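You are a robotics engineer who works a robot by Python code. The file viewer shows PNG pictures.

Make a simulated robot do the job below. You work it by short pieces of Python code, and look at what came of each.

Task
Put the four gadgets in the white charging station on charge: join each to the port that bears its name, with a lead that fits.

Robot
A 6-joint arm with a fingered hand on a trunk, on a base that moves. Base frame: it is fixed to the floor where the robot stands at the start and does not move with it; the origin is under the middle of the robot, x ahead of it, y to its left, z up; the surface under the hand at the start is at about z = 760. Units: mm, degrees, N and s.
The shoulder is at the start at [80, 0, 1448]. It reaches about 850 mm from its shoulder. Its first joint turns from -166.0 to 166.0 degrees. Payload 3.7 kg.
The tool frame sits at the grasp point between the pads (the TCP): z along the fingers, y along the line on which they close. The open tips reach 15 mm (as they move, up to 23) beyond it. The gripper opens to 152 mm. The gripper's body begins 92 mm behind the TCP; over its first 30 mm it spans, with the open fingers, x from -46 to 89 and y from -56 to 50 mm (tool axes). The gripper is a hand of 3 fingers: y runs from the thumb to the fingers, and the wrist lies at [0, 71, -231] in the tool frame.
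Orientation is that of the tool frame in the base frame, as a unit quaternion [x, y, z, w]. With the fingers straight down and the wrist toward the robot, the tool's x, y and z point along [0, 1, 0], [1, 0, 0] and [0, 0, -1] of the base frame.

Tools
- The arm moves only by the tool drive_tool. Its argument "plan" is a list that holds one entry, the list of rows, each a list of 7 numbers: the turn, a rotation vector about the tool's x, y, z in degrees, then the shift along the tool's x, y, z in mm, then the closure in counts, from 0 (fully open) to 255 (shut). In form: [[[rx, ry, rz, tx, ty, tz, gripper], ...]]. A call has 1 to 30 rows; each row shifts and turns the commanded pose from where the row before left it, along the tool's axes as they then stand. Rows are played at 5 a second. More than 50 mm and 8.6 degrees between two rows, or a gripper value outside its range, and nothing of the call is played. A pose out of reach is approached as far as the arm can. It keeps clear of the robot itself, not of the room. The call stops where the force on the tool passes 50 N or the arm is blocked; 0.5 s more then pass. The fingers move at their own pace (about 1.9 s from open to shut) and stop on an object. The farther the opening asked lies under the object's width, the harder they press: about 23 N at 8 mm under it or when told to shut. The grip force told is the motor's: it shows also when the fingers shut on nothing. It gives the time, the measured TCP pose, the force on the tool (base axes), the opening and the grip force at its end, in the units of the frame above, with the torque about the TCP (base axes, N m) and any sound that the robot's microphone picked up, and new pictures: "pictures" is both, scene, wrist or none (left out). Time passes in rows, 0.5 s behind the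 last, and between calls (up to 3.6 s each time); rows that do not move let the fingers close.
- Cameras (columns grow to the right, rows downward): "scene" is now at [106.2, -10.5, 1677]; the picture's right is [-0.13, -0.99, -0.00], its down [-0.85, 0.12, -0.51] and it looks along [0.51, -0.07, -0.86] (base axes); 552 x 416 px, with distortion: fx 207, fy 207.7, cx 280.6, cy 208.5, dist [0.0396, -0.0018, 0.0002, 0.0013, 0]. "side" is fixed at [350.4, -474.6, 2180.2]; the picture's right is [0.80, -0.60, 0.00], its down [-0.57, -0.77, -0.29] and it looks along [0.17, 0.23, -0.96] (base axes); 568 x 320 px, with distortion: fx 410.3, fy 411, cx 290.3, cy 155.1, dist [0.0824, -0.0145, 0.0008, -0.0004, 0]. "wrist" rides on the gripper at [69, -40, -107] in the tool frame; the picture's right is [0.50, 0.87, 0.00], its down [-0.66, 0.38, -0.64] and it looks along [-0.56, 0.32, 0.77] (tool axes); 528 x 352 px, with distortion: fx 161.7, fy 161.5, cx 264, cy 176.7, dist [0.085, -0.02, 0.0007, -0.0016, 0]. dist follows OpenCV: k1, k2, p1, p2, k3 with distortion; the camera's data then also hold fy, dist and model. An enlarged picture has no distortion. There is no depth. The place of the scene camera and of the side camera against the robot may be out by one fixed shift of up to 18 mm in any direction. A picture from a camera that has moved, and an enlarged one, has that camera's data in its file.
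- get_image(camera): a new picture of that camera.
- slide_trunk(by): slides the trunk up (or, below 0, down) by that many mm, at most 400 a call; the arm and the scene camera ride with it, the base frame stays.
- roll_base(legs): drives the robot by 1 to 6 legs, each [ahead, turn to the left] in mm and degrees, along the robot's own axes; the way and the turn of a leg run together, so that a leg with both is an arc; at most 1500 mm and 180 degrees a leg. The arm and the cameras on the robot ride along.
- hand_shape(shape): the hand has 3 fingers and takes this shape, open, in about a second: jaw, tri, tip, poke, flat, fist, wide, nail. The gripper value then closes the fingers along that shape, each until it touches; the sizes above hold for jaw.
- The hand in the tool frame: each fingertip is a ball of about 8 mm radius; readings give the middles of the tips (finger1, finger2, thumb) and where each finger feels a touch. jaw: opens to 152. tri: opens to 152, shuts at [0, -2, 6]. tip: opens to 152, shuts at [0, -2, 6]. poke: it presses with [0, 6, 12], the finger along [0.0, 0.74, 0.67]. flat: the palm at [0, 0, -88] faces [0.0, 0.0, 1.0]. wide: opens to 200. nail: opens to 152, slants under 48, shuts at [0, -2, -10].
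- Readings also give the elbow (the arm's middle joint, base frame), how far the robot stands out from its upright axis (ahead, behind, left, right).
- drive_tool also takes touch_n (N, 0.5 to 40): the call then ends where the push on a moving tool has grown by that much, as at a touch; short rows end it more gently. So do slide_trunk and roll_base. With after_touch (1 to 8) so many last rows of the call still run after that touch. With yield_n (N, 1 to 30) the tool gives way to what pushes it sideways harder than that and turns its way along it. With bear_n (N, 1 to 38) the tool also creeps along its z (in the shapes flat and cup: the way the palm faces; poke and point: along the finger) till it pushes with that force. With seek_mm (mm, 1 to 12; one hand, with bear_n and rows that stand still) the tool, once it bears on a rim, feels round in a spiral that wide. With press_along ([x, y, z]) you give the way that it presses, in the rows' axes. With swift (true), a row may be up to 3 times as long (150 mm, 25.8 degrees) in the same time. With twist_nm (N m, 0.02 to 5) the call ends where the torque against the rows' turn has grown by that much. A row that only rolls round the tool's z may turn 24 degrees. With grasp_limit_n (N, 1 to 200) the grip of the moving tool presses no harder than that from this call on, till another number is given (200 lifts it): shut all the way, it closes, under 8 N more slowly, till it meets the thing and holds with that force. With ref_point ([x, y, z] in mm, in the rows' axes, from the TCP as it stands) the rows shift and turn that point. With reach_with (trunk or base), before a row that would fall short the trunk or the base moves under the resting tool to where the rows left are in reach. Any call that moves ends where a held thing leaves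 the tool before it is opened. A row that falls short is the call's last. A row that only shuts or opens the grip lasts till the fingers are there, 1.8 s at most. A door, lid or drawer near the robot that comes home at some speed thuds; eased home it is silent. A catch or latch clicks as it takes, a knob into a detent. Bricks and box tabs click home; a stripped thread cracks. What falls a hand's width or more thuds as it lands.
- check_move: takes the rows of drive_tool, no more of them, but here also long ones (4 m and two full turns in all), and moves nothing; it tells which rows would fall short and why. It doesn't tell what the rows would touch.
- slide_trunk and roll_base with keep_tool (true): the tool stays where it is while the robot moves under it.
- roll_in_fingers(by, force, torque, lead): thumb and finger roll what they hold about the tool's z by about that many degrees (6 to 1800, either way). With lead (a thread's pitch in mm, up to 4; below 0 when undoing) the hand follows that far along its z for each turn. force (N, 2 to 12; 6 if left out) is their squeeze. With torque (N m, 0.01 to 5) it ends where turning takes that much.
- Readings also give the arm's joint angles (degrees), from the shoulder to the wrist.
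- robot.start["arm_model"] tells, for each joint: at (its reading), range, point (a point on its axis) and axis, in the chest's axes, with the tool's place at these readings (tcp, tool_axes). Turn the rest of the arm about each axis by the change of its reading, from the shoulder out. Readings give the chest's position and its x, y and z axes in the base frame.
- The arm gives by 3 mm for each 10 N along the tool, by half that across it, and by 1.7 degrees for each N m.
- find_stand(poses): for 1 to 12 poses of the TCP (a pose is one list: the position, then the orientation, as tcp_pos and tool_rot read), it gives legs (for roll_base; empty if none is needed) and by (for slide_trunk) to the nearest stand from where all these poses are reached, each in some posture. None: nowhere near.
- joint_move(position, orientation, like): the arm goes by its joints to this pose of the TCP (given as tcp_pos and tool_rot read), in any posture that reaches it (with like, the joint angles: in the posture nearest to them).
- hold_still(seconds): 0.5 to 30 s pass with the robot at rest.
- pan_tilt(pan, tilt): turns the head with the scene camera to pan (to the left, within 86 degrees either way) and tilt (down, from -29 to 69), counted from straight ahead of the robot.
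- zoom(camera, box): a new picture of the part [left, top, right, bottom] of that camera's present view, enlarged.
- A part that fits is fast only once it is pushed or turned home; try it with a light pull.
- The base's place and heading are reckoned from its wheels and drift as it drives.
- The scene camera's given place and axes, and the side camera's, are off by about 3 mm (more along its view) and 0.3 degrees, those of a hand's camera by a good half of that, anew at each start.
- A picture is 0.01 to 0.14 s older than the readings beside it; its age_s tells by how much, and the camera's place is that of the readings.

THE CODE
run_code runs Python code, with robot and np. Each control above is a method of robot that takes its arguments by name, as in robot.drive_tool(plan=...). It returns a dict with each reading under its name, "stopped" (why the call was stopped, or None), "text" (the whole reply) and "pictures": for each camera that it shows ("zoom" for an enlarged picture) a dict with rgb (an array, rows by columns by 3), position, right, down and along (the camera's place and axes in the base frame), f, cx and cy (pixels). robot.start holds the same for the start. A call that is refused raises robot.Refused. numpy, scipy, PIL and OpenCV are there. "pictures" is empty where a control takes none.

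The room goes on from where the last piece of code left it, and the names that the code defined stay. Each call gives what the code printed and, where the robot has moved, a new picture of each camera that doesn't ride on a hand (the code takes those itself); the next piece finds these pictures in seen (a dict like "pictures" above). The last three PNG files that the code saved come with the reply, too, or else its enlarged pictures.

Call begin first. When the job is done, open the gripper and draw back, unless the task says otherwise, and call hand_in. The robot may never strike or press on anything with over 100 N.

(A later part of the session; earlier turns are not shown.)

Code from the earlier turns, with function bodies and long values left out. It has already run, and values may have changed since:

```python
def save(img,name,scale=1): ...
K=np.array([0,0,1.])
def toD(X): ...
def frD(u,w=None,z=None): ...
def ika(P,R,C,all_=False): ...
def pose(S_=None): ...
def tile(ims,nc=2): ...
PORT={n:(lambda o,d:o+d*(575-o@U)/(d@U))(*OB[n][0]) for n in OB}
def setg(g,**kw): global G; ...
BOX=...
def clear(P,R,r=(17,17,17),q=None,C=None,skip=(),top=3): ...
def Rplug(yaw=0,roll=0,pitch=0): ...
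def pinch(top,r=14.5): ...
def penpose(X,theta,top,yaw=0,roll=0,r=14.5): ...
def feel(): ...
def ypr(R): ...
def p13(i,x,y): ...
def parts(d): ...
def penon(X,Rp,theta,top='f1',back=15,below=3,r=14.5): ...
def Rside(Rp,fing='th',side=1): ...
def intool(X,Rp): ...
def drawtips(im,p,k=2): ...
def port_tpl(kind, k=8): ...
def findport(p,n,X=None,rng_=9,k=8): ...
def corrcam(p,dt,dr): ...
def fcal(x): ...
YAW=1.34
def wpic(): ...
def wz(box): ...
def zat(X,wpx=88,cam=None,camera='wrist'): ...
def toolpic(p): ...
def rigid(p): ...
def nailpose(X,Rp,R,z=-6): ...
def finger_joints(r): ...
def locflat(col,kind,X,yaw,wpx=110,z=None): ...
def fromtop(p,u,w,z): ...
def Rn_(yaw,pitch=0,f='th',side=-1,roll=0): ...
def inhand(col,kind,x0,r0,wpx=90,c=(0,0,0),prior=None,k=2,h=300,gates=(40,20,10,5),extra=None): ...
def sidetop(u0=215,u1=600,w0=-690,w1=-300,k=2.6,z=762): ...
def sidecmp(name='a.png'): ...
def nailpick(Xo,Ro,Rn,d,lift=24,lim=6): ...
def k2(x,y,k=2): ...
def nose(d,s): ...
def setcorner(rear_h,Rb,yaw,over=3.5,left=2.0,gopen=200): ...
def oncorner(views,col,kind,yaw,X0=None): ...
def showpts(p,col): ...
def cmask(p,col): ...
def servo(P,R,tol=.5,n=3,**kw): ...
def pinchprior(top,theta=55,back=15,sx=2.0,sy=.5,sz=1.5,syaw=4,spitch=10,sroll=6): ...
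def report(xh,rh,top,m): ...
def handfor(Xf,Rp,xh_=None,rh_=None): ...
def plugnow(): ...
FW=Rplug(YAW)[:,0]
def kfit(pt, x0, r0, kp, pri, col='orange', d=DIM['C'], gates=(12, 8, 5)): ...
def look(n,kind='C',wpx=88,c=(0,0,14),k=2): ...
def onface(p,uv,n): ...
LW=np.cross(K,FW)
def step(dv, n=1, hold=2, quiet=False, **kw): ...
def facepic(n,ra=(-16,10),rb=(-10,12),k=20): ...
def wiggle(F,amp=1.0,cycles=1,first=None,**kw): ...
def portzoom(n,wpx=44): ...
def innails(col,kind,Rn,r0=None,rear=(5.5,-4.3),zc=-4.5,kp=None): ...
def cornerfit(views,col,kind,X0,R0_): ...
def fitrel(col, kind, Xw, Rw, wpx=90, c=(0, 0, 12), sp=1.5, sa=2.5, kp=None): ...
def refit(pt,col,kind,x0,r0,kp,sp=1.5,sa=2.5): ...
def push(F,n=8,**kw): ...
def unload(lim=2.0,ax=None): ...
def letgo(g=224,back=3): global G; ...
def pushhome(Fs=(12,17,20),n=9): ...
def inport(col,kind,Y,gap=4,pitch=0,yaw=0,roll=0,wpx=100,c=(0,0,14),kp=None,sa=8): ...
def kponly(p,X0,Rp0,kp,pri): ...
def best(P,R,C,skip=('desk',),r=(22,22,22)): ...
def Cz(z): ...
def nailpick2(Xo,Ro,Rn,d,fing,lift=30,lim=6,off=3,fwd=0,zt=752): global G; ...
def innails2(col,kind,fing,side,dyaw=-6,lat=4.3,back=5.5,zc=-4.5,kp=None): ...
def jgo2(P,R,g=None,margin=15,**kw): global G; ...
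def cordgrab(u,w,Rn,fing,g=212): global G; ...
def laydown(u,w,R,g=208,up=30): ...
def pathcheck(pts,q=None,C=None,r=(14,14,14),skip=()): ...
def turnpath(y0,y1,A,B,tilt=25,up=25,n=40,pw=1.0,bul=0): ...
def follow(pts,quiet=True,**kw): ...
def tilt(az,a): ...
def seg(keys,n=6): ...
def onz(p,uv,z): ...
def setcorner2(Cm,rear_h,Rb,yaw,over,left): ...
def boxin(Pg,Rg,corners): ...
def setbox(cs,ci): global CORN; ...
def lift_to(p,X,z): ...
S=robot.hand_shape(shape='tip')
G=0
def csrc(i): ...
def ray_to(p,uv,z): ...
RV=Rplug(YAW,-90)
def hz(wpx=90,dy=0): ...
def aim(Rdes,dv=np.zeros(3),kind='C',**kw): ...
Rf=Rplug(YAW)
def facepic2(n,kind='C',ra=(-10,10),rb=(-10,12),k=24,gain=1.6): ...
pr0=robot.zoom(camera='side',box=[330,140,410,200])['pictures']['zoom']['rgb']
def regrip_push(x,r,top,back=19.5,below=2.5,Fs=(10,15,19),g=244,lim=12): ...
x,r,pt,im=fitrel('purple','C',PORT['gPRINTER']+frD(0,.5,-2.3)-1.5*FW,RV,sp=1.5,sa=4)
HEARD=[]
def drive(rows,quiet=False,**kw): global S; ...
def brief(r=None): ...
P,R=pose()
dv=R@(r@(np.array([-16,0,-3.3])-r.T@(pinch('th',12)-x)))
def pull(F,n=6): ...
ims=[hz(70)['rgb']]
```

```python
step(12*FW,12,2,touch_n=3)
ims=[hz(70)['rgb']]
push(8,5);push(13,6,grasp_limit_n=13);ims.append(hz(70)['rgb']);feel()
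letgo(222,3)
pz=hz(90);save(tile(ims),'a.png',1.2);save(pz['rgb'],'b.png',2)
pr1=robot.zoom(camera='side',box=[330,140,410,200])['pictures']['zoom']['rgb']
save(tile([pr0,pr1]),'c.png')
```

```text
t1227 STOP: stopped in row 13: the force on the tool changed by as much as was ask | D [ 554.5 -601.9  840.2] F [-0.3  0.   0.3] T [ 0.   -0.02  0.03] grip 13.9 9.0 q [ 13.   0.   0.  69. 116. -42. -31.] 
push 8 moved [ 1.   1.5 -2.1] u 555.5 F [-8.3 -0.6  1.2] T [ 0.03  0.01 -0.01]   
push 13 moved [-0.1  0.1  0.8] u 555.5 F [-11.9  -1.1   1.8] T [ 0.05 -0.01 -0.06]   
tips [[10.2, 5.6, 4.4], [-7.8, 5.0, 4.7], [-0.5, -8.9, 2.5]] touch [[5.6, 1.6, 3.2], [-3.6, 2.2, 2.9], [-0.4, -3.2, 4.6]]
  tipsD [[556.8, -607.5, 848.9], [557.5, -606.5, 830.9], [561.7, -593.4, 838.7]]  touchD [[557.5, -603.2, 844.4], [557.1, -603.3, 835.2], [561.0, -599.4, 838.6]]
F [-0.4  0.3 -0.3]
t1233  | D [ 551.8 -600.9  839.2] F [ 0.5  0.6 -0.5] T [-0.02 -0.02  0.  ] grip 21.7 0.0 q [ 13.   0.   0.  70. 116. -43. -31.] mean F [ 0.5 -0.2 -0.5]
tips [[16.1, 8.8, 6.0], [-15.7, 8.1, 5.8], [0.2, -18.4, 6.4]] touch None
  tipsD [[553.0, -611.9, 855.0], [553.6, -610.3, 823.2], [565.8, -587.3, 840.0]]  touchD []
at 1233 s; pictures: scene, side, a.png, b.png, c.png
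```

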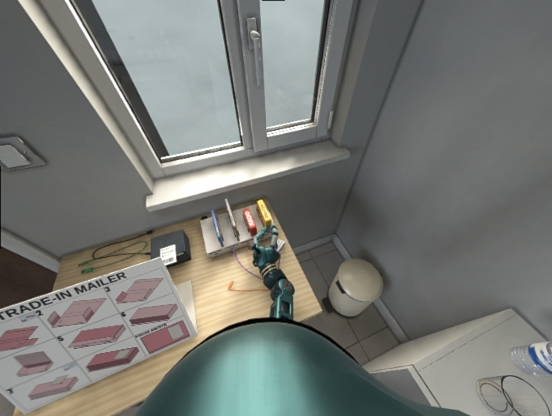

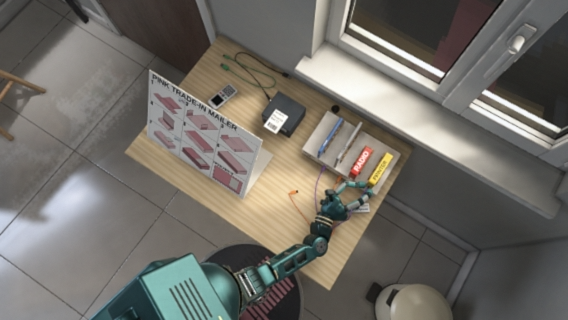

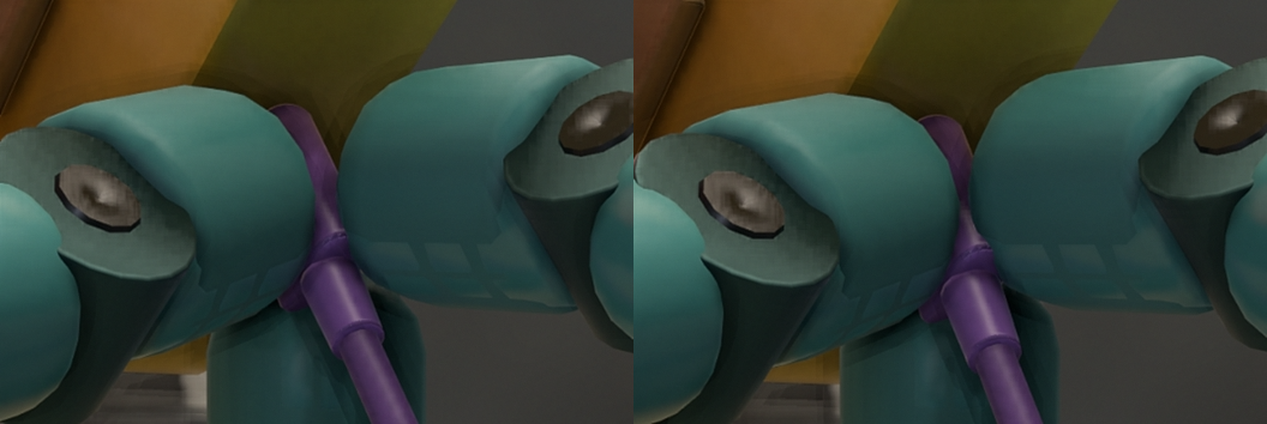

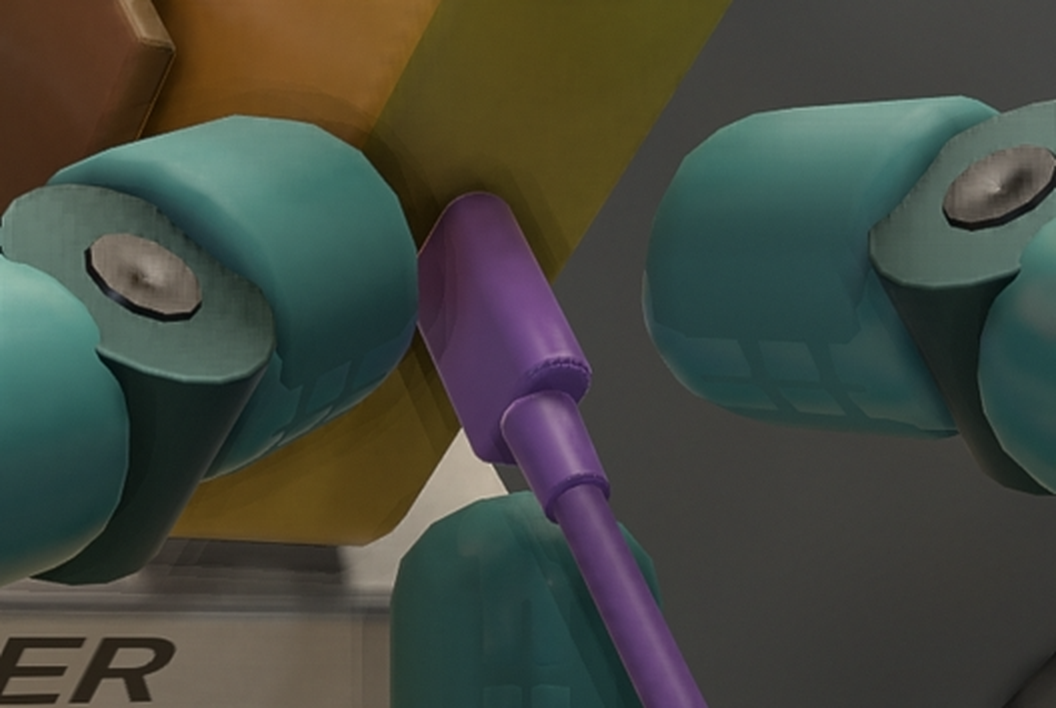

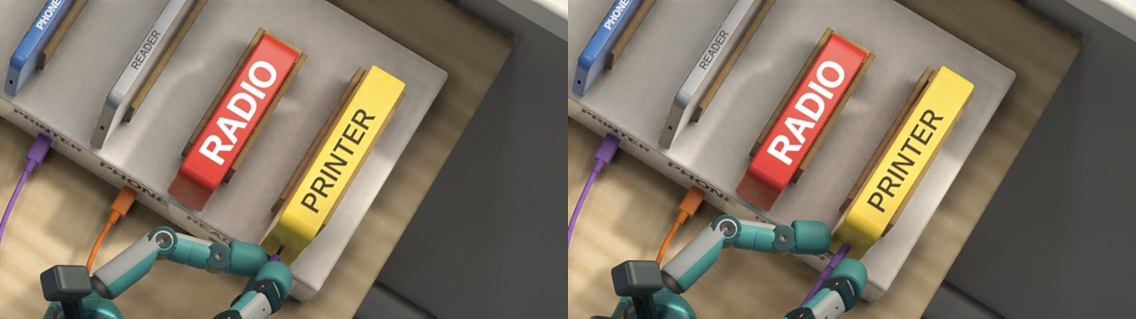

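```python
P,R=pose()
x,r,pt,im=fitrel('purple','C',PORT['gPRINTER']+frD(0,.5,-2.3)-.5*FW,RV,sp=1.5,sa=5)
print('pinch in plug frame',r.T@(pinch('th',12)-x),'ypr',ypr(R@r),'front',toD(P+R@x))
rv=R.T@RV
dv=R@(rv@(np.array([-20,0,-3.0])-rv.T@(pinch('th',12)-x)));print(Rf.T@dv)
step(dv,3,2,True,touch_n=3)
setg(244,grasp_limit_n=12);drive([[0,0,0,0,0,0,G]]*5);feel()
ims=[hz(80)['rgb']]
P,R=pose();ax=[float(a) for a in R.T@FW]
def sweep(F,pts,**kw):
    P0,R0=pose();ax=[float(a) for a in R0.T@FW];pts=[np.zeros(3)]+[p[0]*LW+p[1]*K for p in pts]
    rows=[[0,0,0,*map(float,R0.T@(b-a)),G] for a,b in zip(pts,pts[1:])]+[[0,0,0,0,0,0,G]]*2
    drive(rows,bear_n=F,press_along=ax,**kw);print('moved',(Rplug(YAW).T@(pose()[0]-P0)).round(1))
sweep(15,[(0,0),(-.4,0),(-.8,.3),(-1.2,.6),(-1.2,.6),(-1.2,.6),(-1.2,.6)]);ims.append(hz(80)['rgb']);feel()
save(tile(ims),'a.png',1.2)
```

```text
pinch in plug frame [-19.04  -0.25  -5.89] ypr [ -2.74   0.04 -91.79] front [ 573.79 -603.95  838.58]
[-0.58  1.52 -0.42]
t1237  | D [ 552.7 -600.8  839.3] F [-0.5 -0.7 -0.3] T [-0.01  0.01  0.03] grip 8.2 4.4 q [ 13.  -0.   0.  70. 116. -42. -32.] mean F [ 0.2 -0.6  0.3]
tips [[9.9, 6.4, 4.6], [-9.0, 4.8, 4.8], [-0.6, -10.9, 5.2]] touch [[5.8, 1.9, 3.4], [-3.9, 1.3, 4.5], [0.1, -4.3, 6.9]]
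  tipsD [[553.8, -608.8, 849.0], [555.0, -606.9, 830.1], [562.2, -593.3, 839.0]]  touchD [[554.8, -604.2, 845.0], [556.2, -603.8, 835.4], [560.8, -600.0, 839.5]]
t1240  | D [ 559.3 -597.7  838.5] F [-10.4   1.1   1.1] T [ 0.03 -0.02 -0.02] grip 6.5 1.4 q [ 12.   1.   0.  68. 117. -42. -32.] mean F [-10.9   0.4   0.8]
moved [ 6.7  3.  -0.8]
tips [[13.0, 7.5, 7.6], [-9.7, 6.2, 5.3], [0.7, -5.0, 2.8]] touch [[6.6, 5.3, 6.6], [-2.4, 4.6, 5.4], [-2.5, -4.4, 10.6]]
  tipsD [[562.6, -608.1, 851.2], [561.4, -605.3, 828.6], [564.0, -594.5, 839.3]]  touchD [[562.7, -605.5, 844.9], [562.1, -604.1, 835.9], [570.8, -598.4, 836.1]]
at 1240 s; pictures: scene, side, a.png
```

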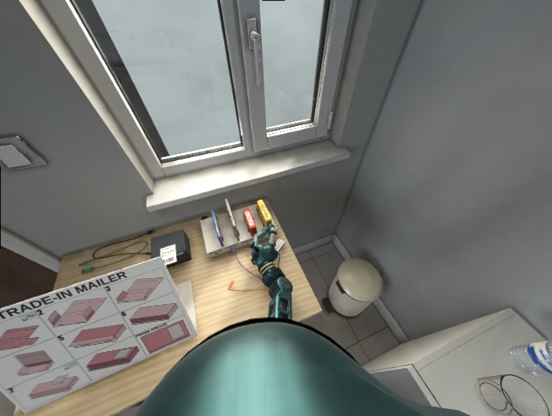

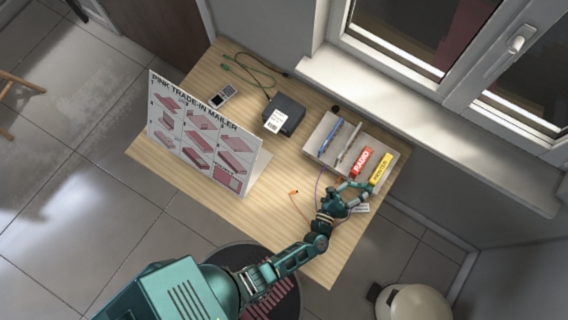

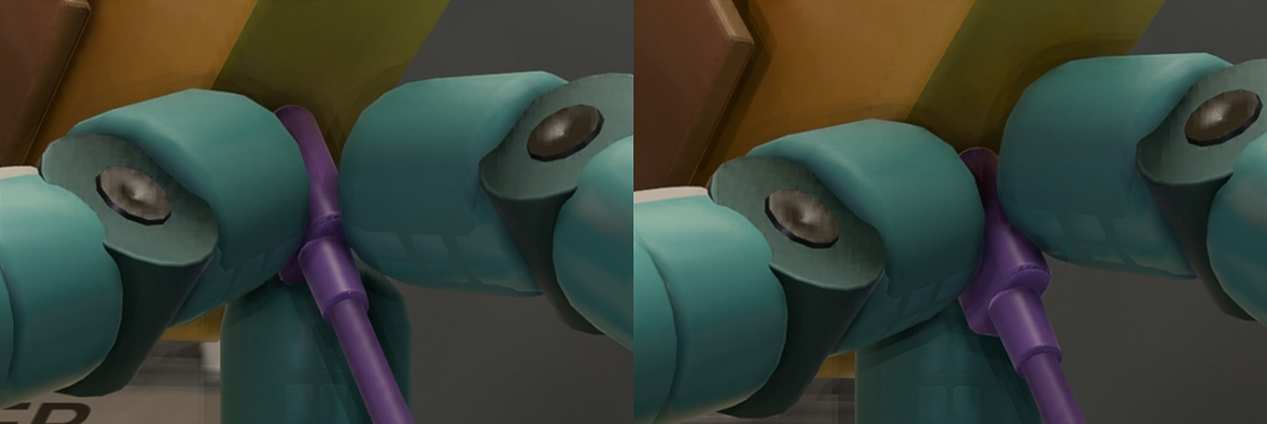

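```python
letgo(215,4)
step(-12*FW,4,1,True)
pa=rigid(zat(PORT['gPRINTER']-8*FW,62));save(pa['rgb'],'a.png',2)
sz=zat(PORT['gPRINTER']-8*FW,40,camera='side');save(sz['rgb'],'b.png',2)
sz2=zat(PORT['sPHONE']-8*FW,40,camera='side');save(sz2['rgb'],'c.png',2)
```

```text
F [-1.5  0.2  0. ]
t1245  | D [ 552.8 -601.7  840.2] F [-0.7 -0.6  0. ] T [0.   0.01 0.  ] grip 23.6 0.0 q [ 13.   0.   0.  69. 116. -42. -32.] mean F [-0.3  0.  -0.1]
tips [[17.6, 9.6, 5.9], [-18.1, 9.6, 5.8], [-0.1, -21.6, 6.8]] touch None
  tipsD [[553.5, -613.4, 857.5], [554.0, -612.3, 821.8], [568.6, -585.4, 840.8]]  touchD []
at 1247 s; pictures: scene, side, a.png, b.png, c.png
```

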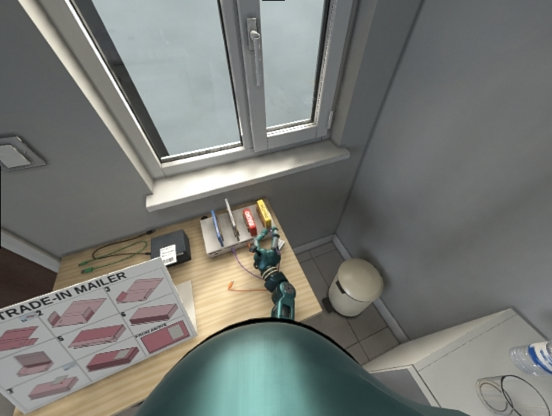

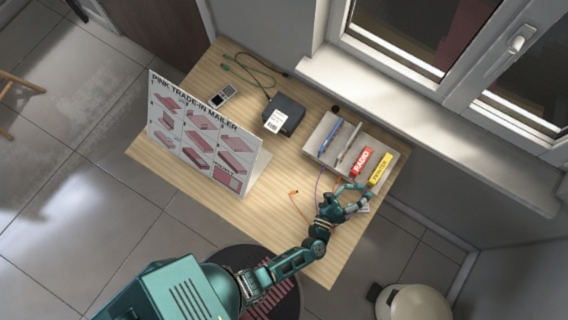

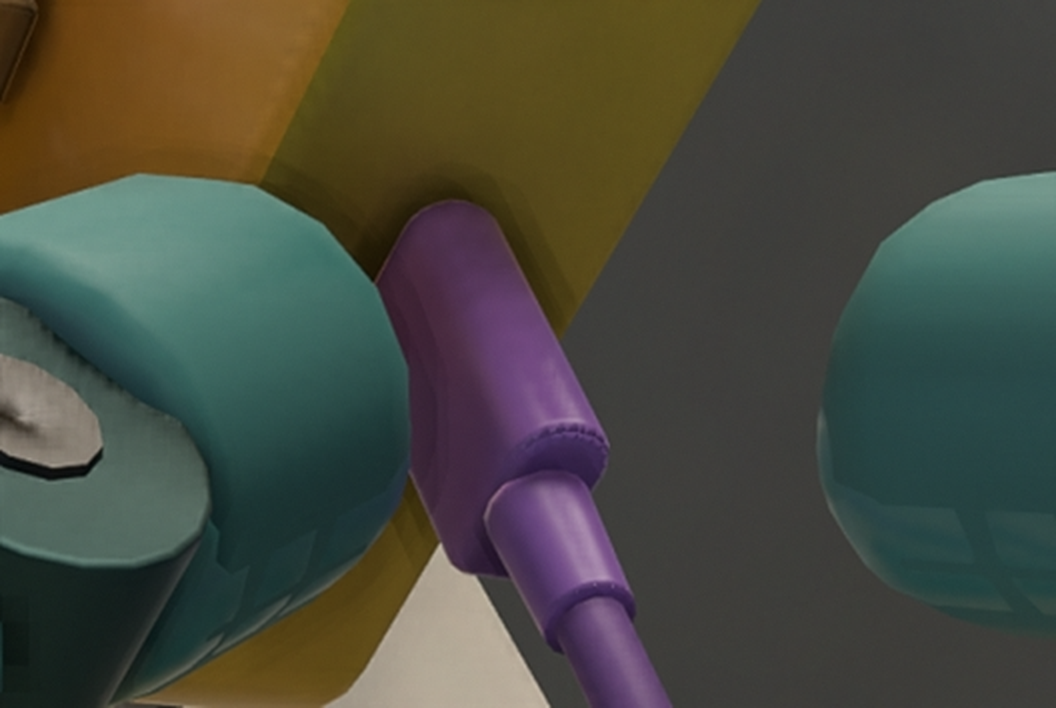

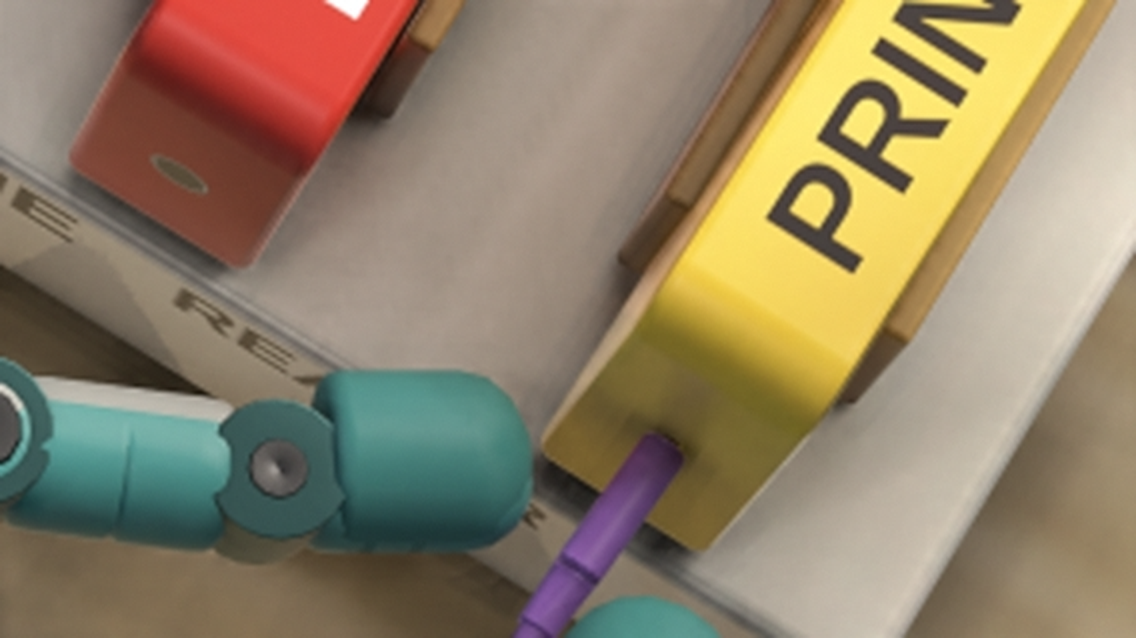

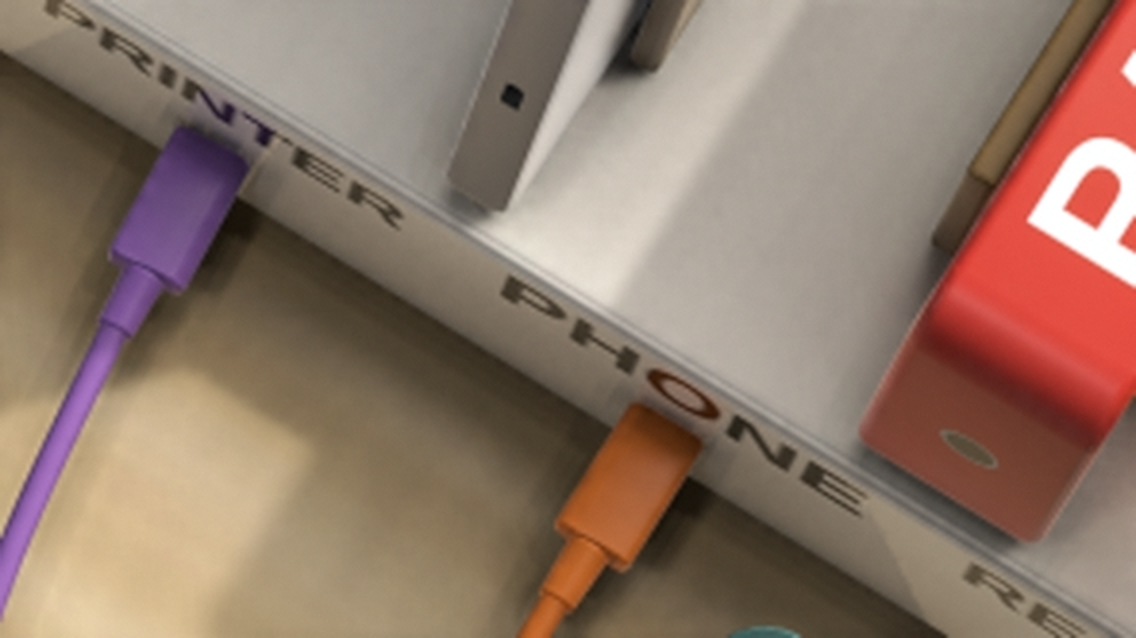

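```python
step(10.5*FW+1.8*LW-.8*K,5,2,True,touch_n=3)
P,R=pose()
x,r,pt,im=fitrel('purple','C',PORT['gPRINTER']+frD(0,1,-2.3)-.3*FW,Rplug(-2,-90),sp=1.5,sa=3)
print('pinch in plug frame',r.T@(pinch('th',12)-x),'ypr',ypr(R@r),'front',toD(P+R@x))
setg(245,grasp_limit_n=13);drive([[0,0,0,0,0,0,G]]*5);feel()
ims=[hz(80)['rgb']];save(ims[0],'a.png',1.5)
```

```text
pinch in plug frame [-18.37   0.23  -4.36] ypr [ -2.99   0.21 -91.34] front [ 572.82 -603.83  837.9 ]
t1251  | D [ 551.1 -598.9  837.9] F [-0.7  0.9  1.1] T [ 0.01 -0.01  0.  ] grip 5.5 0.7 q [ 13.  -0.   0.  69. 116. -42. -32.] mean F [-0.7  0.1  0.5]
tips [[12.4, 6.3, 6.6], [-10.0, 5.6, 5.9], [-0.1, -9.6, 6.6]] touch [[6.3, 3.1, 4.1], [-3.7, 3.2, 4.8], [0.5, -2.8, 8.5]]
  tipsD [[554.0, -607.9, 850.1], [554.1, -606.3, 827.7], [561.4, -593.3, 838.1]]  touchD [[553.3, -603.7, 844.1], [554.1, -603.8, 834.1], [560.0, -600.2, 838.5]]
at 1251 s; pictures: scene, side, a.png
```

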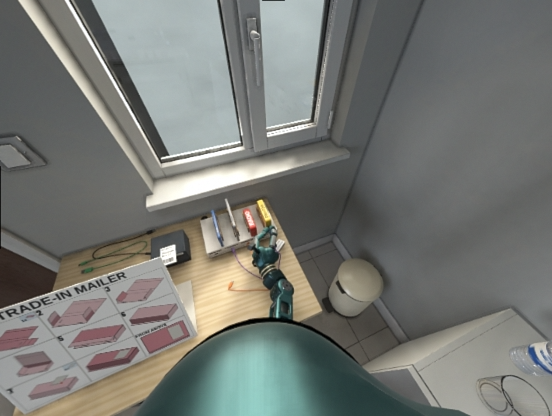

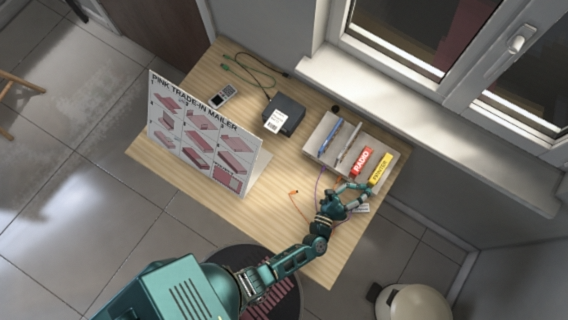

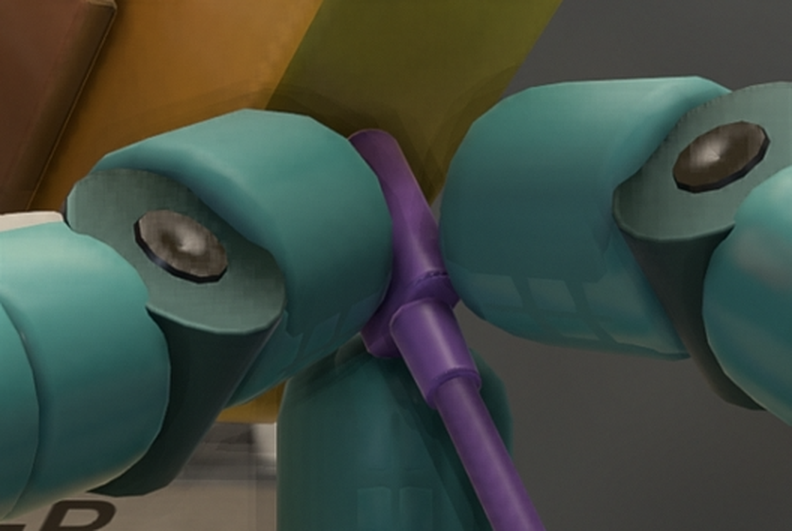

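```python
setg(255,grasp_limit_n=13);drive([[0,0,0,0,0,0,G]]*5);feel()
ims=[hz(80)['rgb']]
if S['grip_force']>8:
    sweep(15,[(0,0),(-.5,0),(-1,.3),(-1.5,.6),(-2,.6),(-2,.6),(-2,.6)]);ims.append(hz(80)['rgb']);feel()
save(tile(ims),'a.png',1.2)
```

```text
t1252  | D [ 551.7 -599.   837.8] F [ 1.1 -0.2  0.6] T [ 0.03 -0.05  0.04] grip 5.1 13.2 q [ 13.   0.   0.  69. 116. -42. -32.] mean F [0.5 0.3 0.2]
tips [[11.7, 6.5, 6.3], [-7.2, 5.2, 6.8], [-0.1, -8.2, 5.2]] touch [[5.8, 2.8, 5.6], [-2.8, 3.2, 4.5], [-0.4, -2.3, 6.9]]
  tipsD [[554.2, -608.0, 849.3], [555.5, -606.5, 830.4], [560.0, -594.0, 838.0]]  touchD [[555.3, -604.2, 843.5], [554.3, -603.8, 834.9], [558.9, -600.0, 837.5]]
t1255  | D [ 555.7 -599.9  837.8] F [-16.1   0.1   1.3] T [ 0.02 -0.04 -0.02] grip 5.7 13.0 q [ 12.   1.   0.  68. 117. -42. -32.] mean F [-14.6  -0.4   1.3]
moved [ 4. -1.  0.]
tips [[11.7, 6.5, 6.3], [-8.0, 4.9, 4.7], [0.2, -7.7, 4.3]] touch [[6.9, 2.4, 5.4], [-2.9, 3.1, 3.2], [0.1, -1.7, 6.1]]
  tipsD [[558.2, -608.8, 849.3], [557.8, -606.1, 829.6], [563.0, -594.9, 838.2]]  touchD [[559.3, -604.6, 844.6], [557.2, -604.0, 834.8], [561.9, -601.1, 837.9]]
at 1255 s; pictures: scene, side, a.png
```

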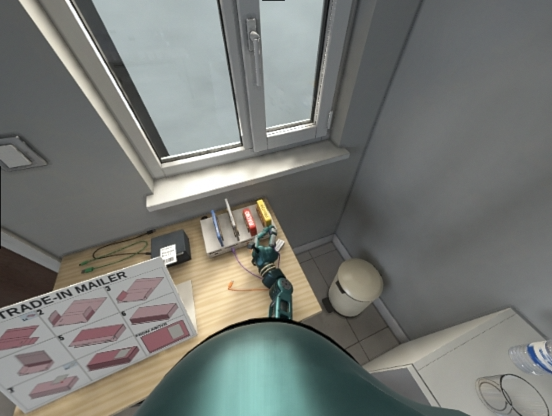

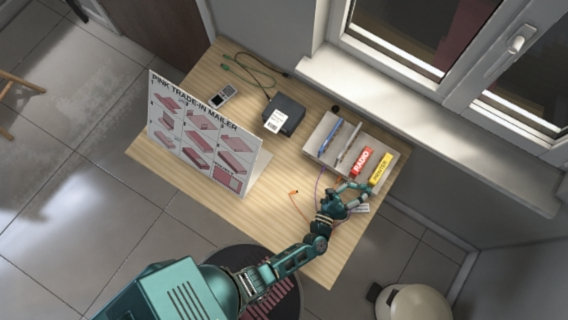

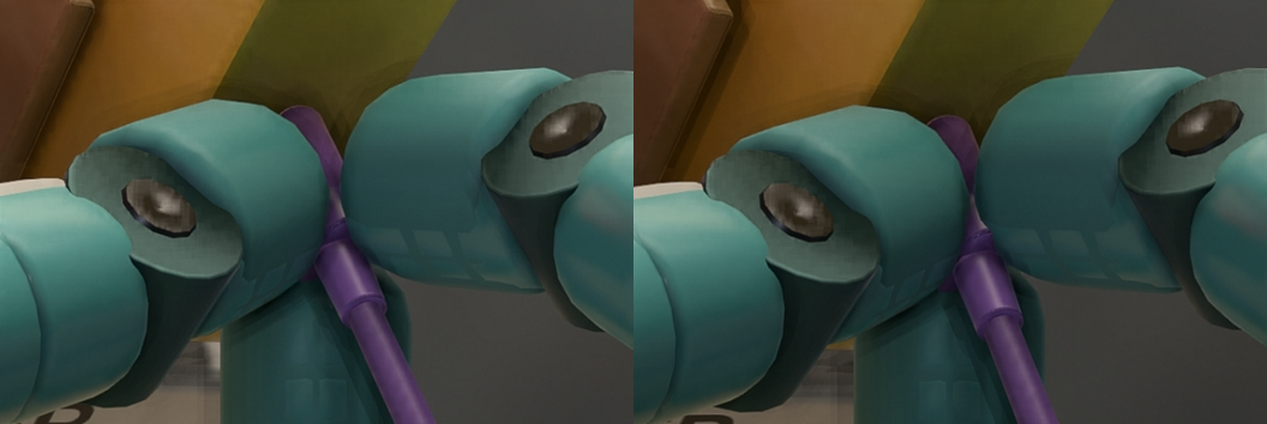

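```python
ims=[]
sweep(16,[(-.4,0),(-.8,0),(-1.2,.3),(-1.2,.3),(-1.2,.3)]);ims.append(hz(80)['rgb']);feel()
if abs(toD(S['mean force'])[1])<2.5:
    sweep(16,[(-.4,0),(-.8,0),(-1.2,.3),(-1.2,.3),(-1.2,.3)]);ims.append(hz(80)['rgb']);feel()
save(tile(ims),'a.png',1.2)
```

```text
t1256  | D [ 555.8 -600.7  838.2] F [-15.5   0.7   0.5] T [ 0.02 -0.09 -0.05] grip 6.1 12.9 q [ 12.   1.   0.  68. 117. -42. -32.] mean F [-15.5   0.9   1.6]
moved [ 0.1 -0.9  0.4]
tips [[11.7, 6.5, 6.3], [-8.0, 4.9, 4.7], [0.2, -7.7, 4.3]] touch [[6.8, 2.6, 4.8], [-3.1, 2.9, 3.3], [1.6, -1.9, 5.7]]
  tipsD [[558.3, -609.7, 849.7], [557.9, -607.0, 830.0], [563.1, -595.8, 838.6]]  touchD [[558.8, -605.4, 844.9], [557.5, -604.7, 835.0], [561.7, -601.7, 839.9]]
t1258  | D [ 555.8 -601.3  838.5] F [-15.1   1.9   0. ] T [ 0.02 -0.02 -0.02] grip 6.1 13.1 q [ 12.   1.   0.  68. 117. -42. -32.] mean F [-16.2   2.2   1.6]
moved [ 0.  -0.5  0.3]
tips [[11.7, 6.5, 6.3], [-8.0, 4.9, 4.7], [0.2, -7.7, 4.3]] touch [[6.6, 3.8, 5.1], [-3.2, 2.8, 3.7], [0.3, -2.1, 6.0]]
  tipsD [[558.4, -610.3, 850.0], [557.9, -607.5, 830.3], [563.1, -596.4, 838.9]]  touchD [[558.6, -607.2, 845.0], [557.9, -605.4, 835.2], [562.1, -602.1, 838.8]]
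at 1258 s; pictures: scene, side, a.png
```

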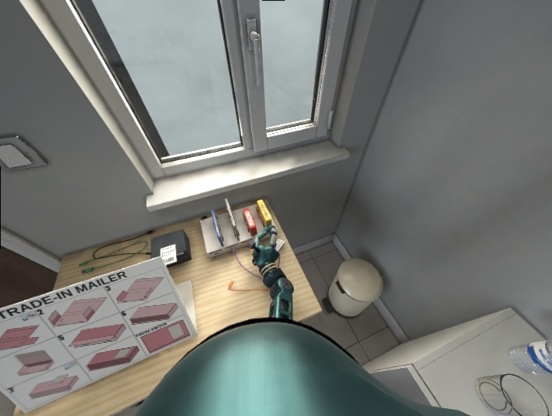

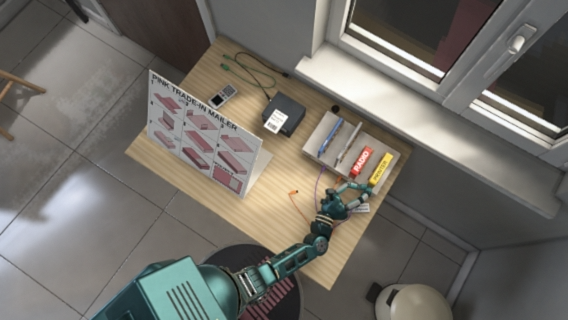

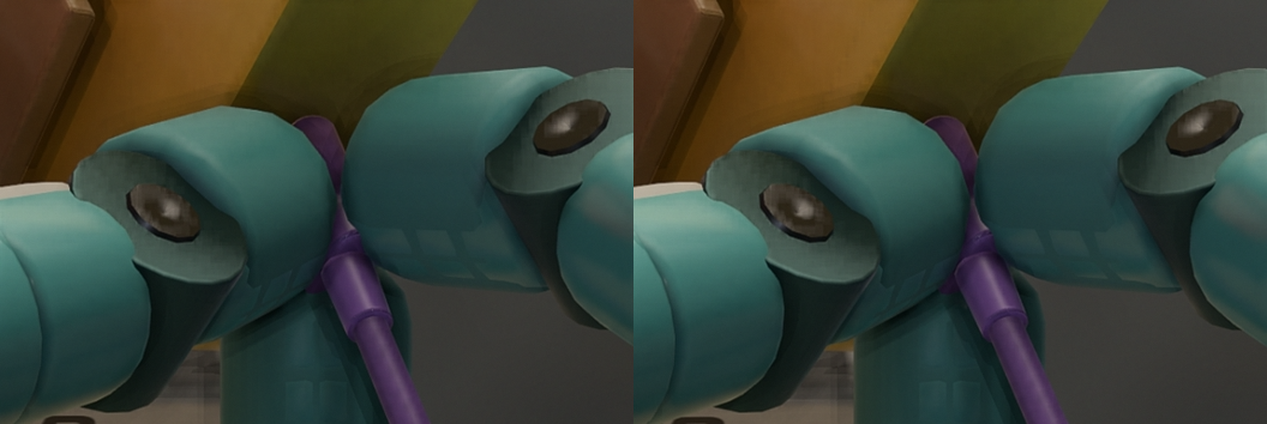

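```python
sweep(17,[(-.4,0),(-.8,0),(-1.0,-.5),(-1.0,-.5),(-1.0,-.5)]);feel()
letgo(222,3)
pz=hz(90);save(pz['rgb'],'b.png',2)
P,R=pose()
x,r,pt,im=fitrel('purple','C',PORT['gPRINTER']+frD(0,1,-2.3)-.3*FW,Rplug(0,-90),sp=1.5,sa=4)
print('ypr',ypr(R@r),'front',toD(P+R@x))
sz=zat(PORT['gPRINTER']-8*FW,40,camera='side');save(sz['rgb'],'c.png',2)
```

```text
t1259  | D [ 555.1 -601.8  838.1] F [-16.7   2.9   1.1] T [ 0.   -0.04  0.02] grip 5.9 12.9 q [ 13.   1.   0.  68. 117. -42. -32.] mean F [-17.3   3.    1.7]
moved [-0.7 -0.5 -0.4]
tips [[11.7, 6.5, 6.3], [-8.0, 4.9, 4.7], [-0.7, -6.9, 4.1]] touch [[6.6, 2.6, 6.0], [-2.9, 3.0, 4.5], [1.1, -1.7, 5.8]]
  tipsD [[557.7, -610.7, 849.6], [557.2, -608.0, 829.9], [561.9, -597.4, 837.6]]  touchD [[559.2, -607.0, 844.6], [557.8, -606.4, 835.1], [561.0, -602.9, 839.2]]
F [-1.   1.3  0.1]
t1265  | D [ 551.2 -602.3  840.2] F [0.6 1.  0.1] T [ 0.03 -0.   -0.01] grip 20.6 0.1 q [ 13.   0.   0.  70. 116. -43. -31.] mean F [-0.2 -0.2  0.2]
tips [[15.7, 8.9, 6.0], [-15.0, 8.9, 6.4], [-0.4, -18.8, 6.0]] touch None
  tipsD [[552.3, -613.4, 855.6], [553.1, -612.7, 824.9], [565.0, -588.2, 840.4]]  touchD []
ypr [ -1.25  -2.67 -92.4 ] front [ 573.75 -604.31  838.87]
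at 1265 s; pictures: scene, side, b.png, c.png
```

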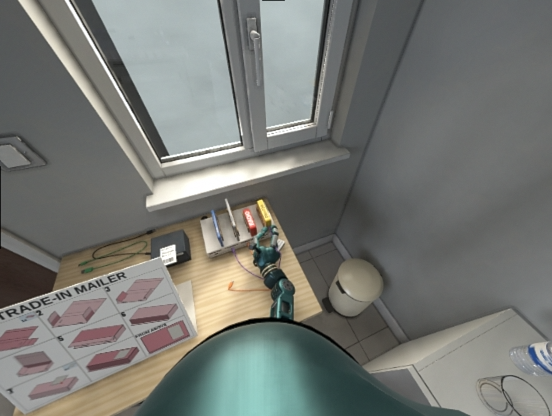

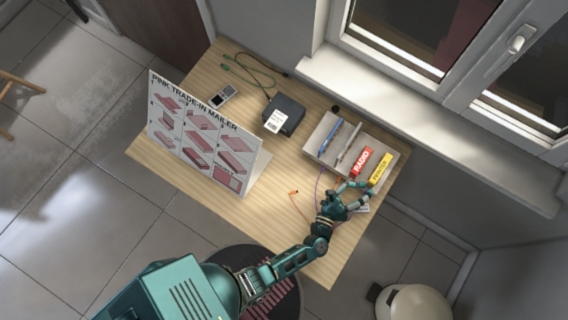

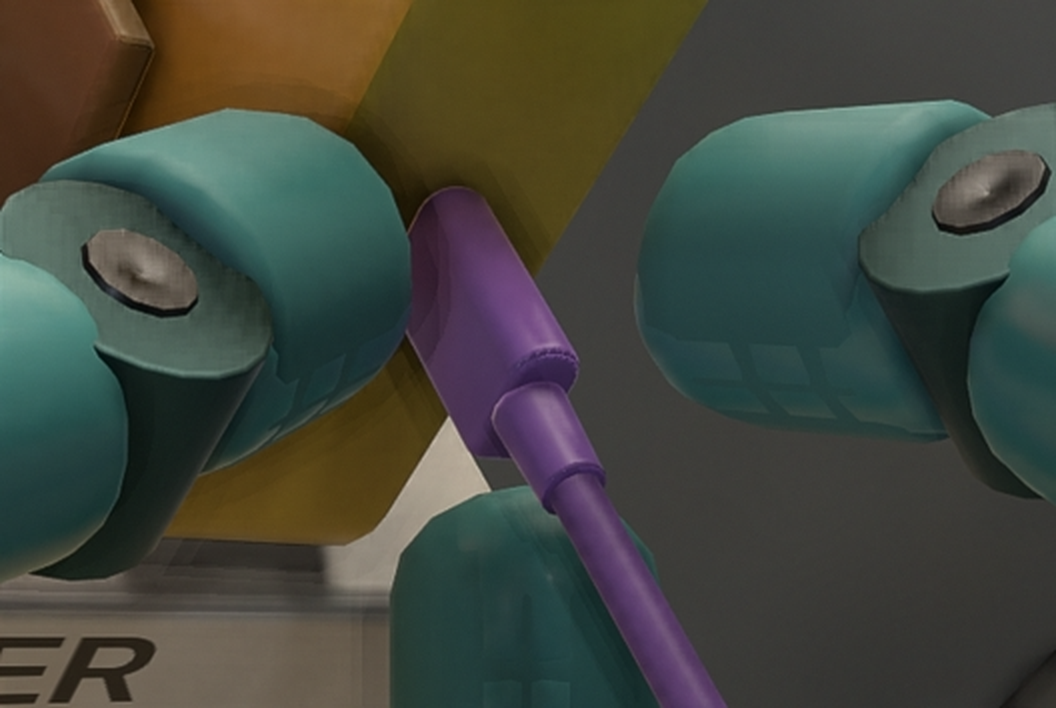

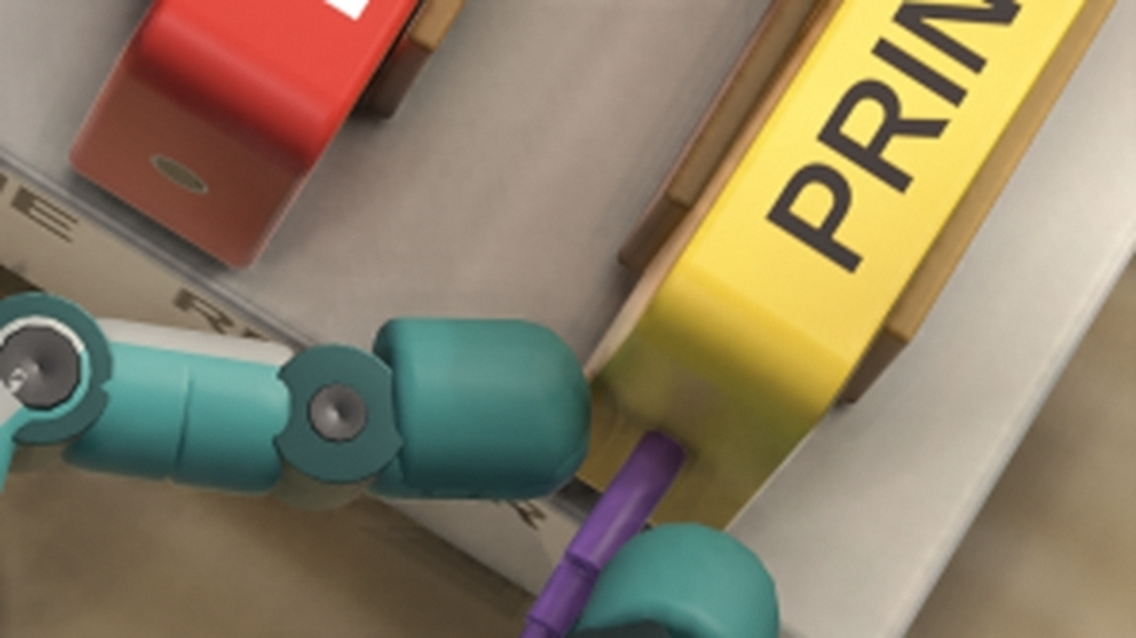

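```python
BOX['p2']=([545,-610,834],[574,-601,846])
setg(205)
step(-32*FW,5,0,True,touch_n=2)
step(-8*FW+32*LW,6,1,True,touch_n=2)
save(wpic()['rgb'],'b.png',2)
step(-20*FW+25*LW+25*K,5,1,touch_n=2)
save(sidetop(215,600,-690,-300,2.4),'a.png');save(wpic()['rgb'],'c.png',2)
```

```text
t1271  | D [ 489.3 -547.4  864.7] F [-0.1 -0.2 -0.6] T [-0.03  0.   -0.02] grip 30.9 0.0 q [  6. -15.   0.  90. 116. -34. -28.]
at 1271 s; pictures: scene, side, b.png, a.png, c.png
```

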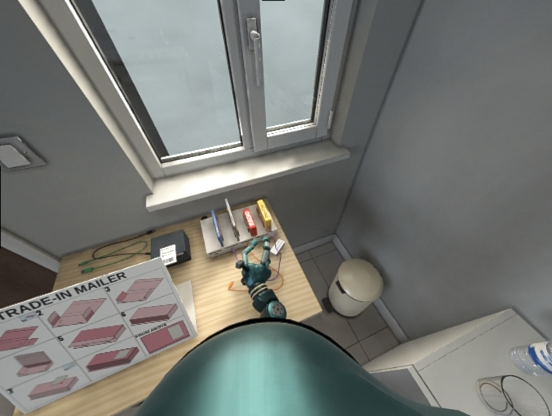

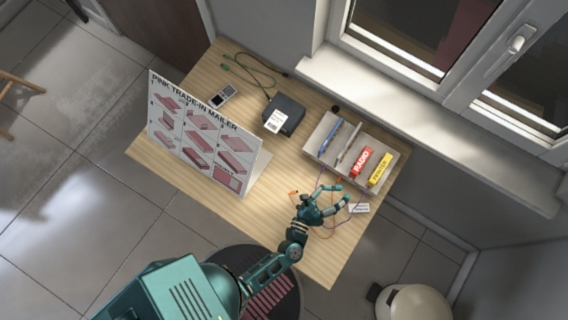

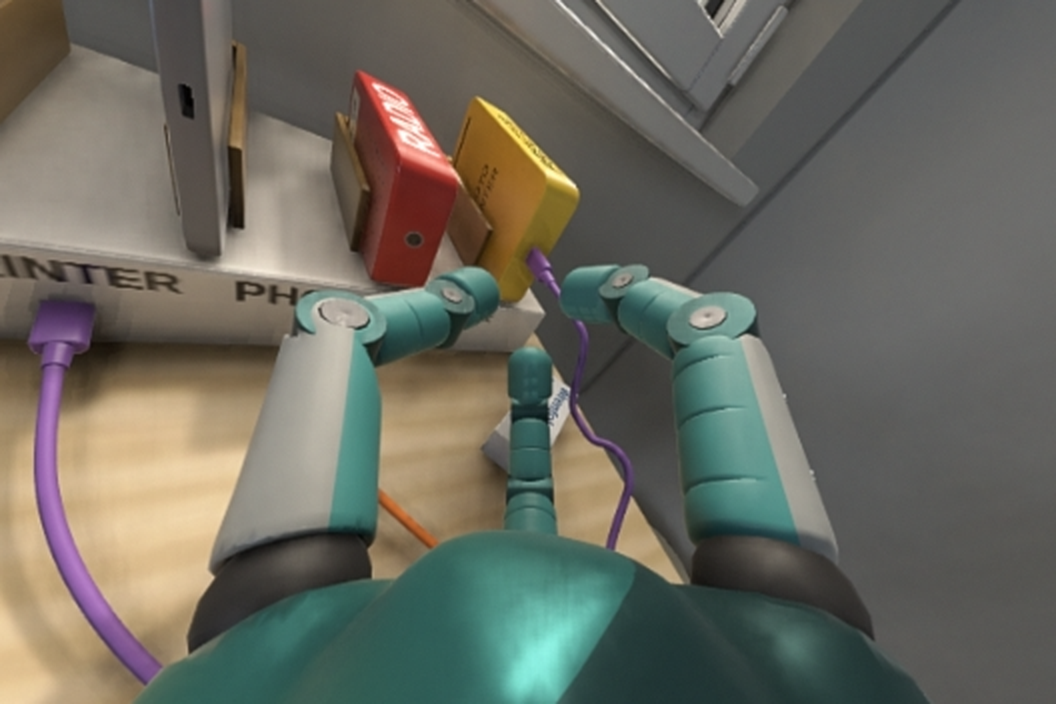

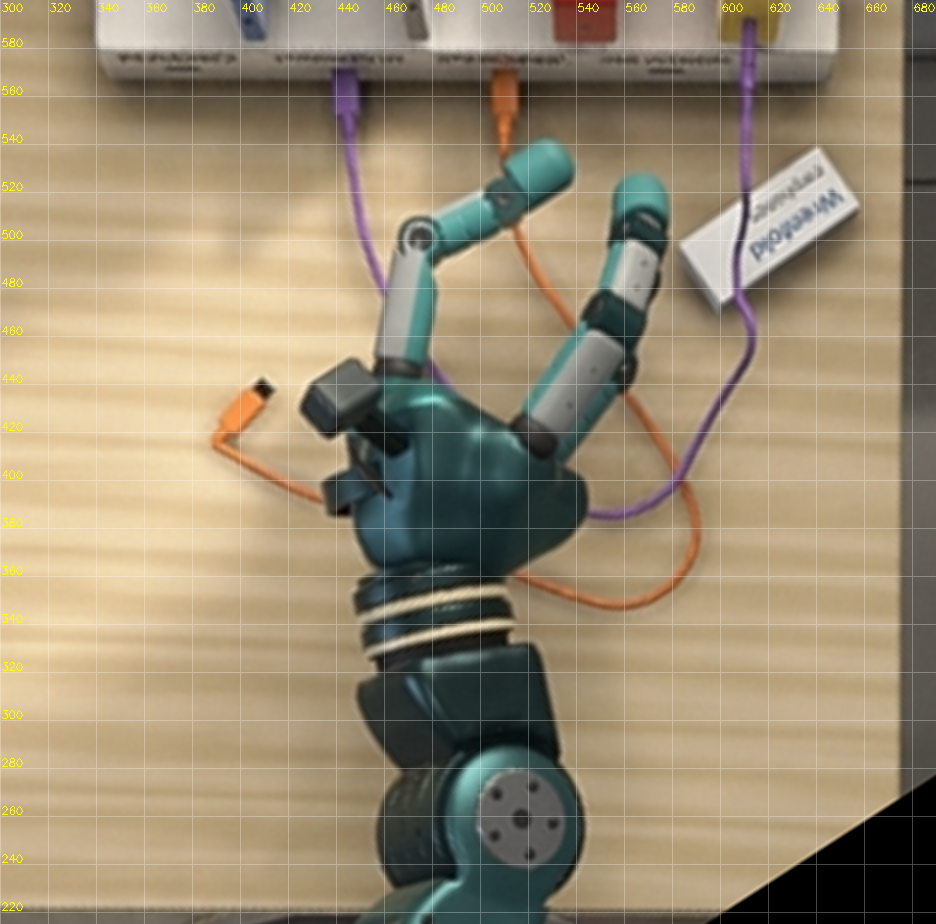

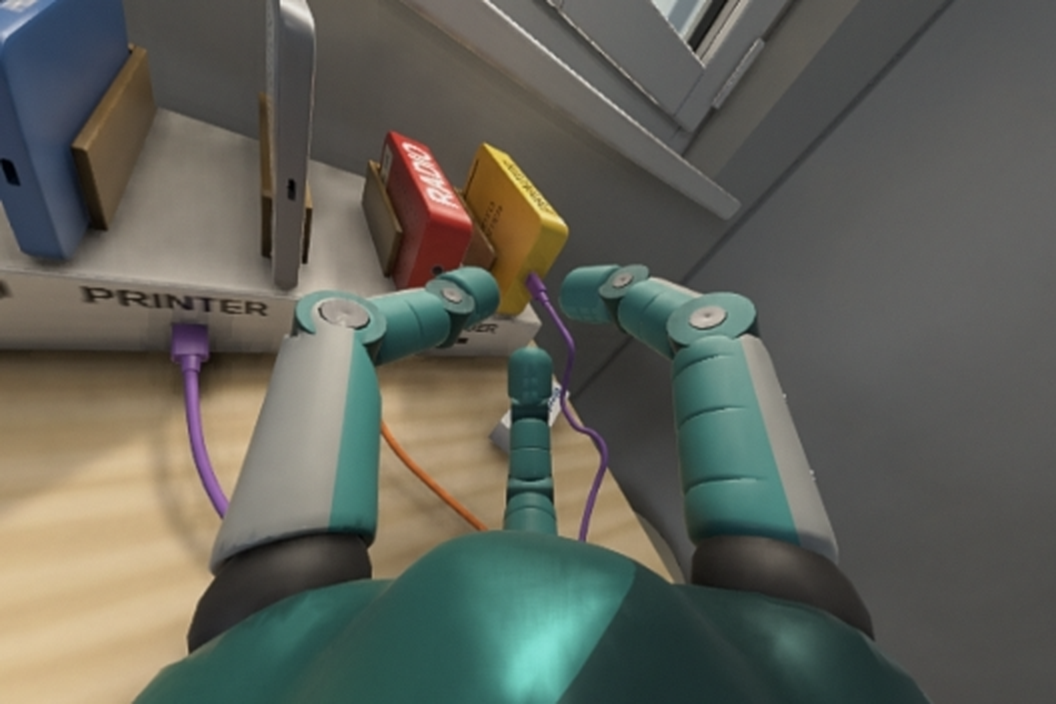

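```python
for z in (1200,1250,1300,1365):
    C=Cz(z)
    for yaw in (30,45,60):
        for top in ('th','f1'):
            P_,R_=penpose(frD(425,-410,782),60,top,yaw)
            print(z,yaw,top,[(q.round().astype(int).tolist(),round(m_)) for q,m_ in ika(P_,R_,C) if abs(q[0])<100])
for z in (1250,1300,1365):
    C=Cz(z)
    for n in ('gREADER','gPHONE'):
        for top,roll in (('th',-90),('f1',90)):
            P_,R_=penpose(PORT[n]-17*FW,61,top,YAW,roll)
            print(z,n,top,[(q.round().astype(int).tolist(),round(m_),clear(P_,R_,(12,)*3,q,C,('reader','phone'))[0]) for q,m_ in ika(P_,R_,C) if abs(q[0])<100])
```

```text
1200 30 th [([16, -22, 0, 114, 100, -57, 86], 33)]
1200 30 f1 []
1200 45 th [([23, -12, 0, 107, 99, -78, 93], 37)]
1200 45 f1 []
1200 60 th [([23, -2, 0, 97, 100, -94, 96], 21)]
1200 60 f1 []
1250 30 th [([16, -20, 0, 102, 107, -60, 74], 45)]
1250 30 f1 [([13, -8, 0, 112, 51, -109, 2], 6)]
1250 45 th [([23, -11, 0, 95, 101, -80, 82], 35)]
1250 45 f1 []
1250 60 th [([23, 0, 0, 84, 99, -96, 85], 19)]
1250 60 f1 []
1300 30 th [([16, -17, 0, 88, 112, -63, 63], 49)]
1300 30 f1 [([13, -8, 0, 101, 48, -102, -7], 13)]
1300 45 th [([23, -8, 0, 80, 103, -83, 71], 32)]
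1300 45 f1 [([15, 0, 0, 93, 46, -113, -19], 2)]
1300 60 th [([23, 3, 0, 69, 98, -98, 73], 17)]
1300 60 f1 []
1365 30 th [([16, -10, 0, 66, 118, -70, 47], 45)]
1365 30 f1 [([13, -6, 0, 85, 47, -92, -17], 23)]
1365 45 th [([23, -1, 0, 56, 105, -87, 54], 28)]
1365 45 f1 [([15, 3, 0, 75, 42, -103, -30], 12)]
1365 60 th [([23, 13, 0, 37, 95, -100, 51], 15)]
1365 60 f1 [([14, 12, 0, 63, 35, -109, -43], 6)]
1250 gREADER th [([-18, -8, 0, 95, 121, -6, -31], 43, (36.4, 'station', 'f2')), ([-18, -8, 0, 95, -59, 6, 149], 23, (36.4, 'station', 'f2'))]
1250 gREADER f1 [([20, 15, 0, 52, 123, -98, 31], 17, (-16.5, 'desk', 'wrist'))]
1250 gPHONE th [([-33, -5, 0, 88, -128, -11, -142], 30, (17.9, 'sign', 'wrist')), ([-33, -5, 0, 88, 52, 11, 38], 44, (17.9, 'sign', 'wrist'))]
1250 gPHONE f1 [([10, 11, 0, 54, 127, -92, 24], 23, (-33.0, 'desk', 'wrist'))]
1300 gREADER th [([-18, -6, 0, 81, 159, -16, -70], 5, (36.4, 'station', 'f2')), ([-18, -6, 0, 81, -21, 16, 110], 39, (36.4, 'station', 'f2'))]
1300 gREADER f1 []
1300 gPHONE th [([-33, -2, 0, 73, -154, -21, -115], 10, (17.9, 'sign', 'wrist')), ([-33, -2, 0, 73, 26, 21, 65], 34, (17.9, 'sign', 'wrist'))]
1300 gPHONE f1 []
1365 gREADER th [([-18, 1, 0, 57, -10, 32, 99], 23, (36.4, 'station', 'f2'))]
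1365 gREADER f1 []
1365 gPHONE th [([-33, 7, 0, 44, 14, 39, 79], 16, (17.9, 'sign', 'wrist'))]
1365 gPHONE f1 []
at 1271 s; pictures: none, as the robot has not moved
```

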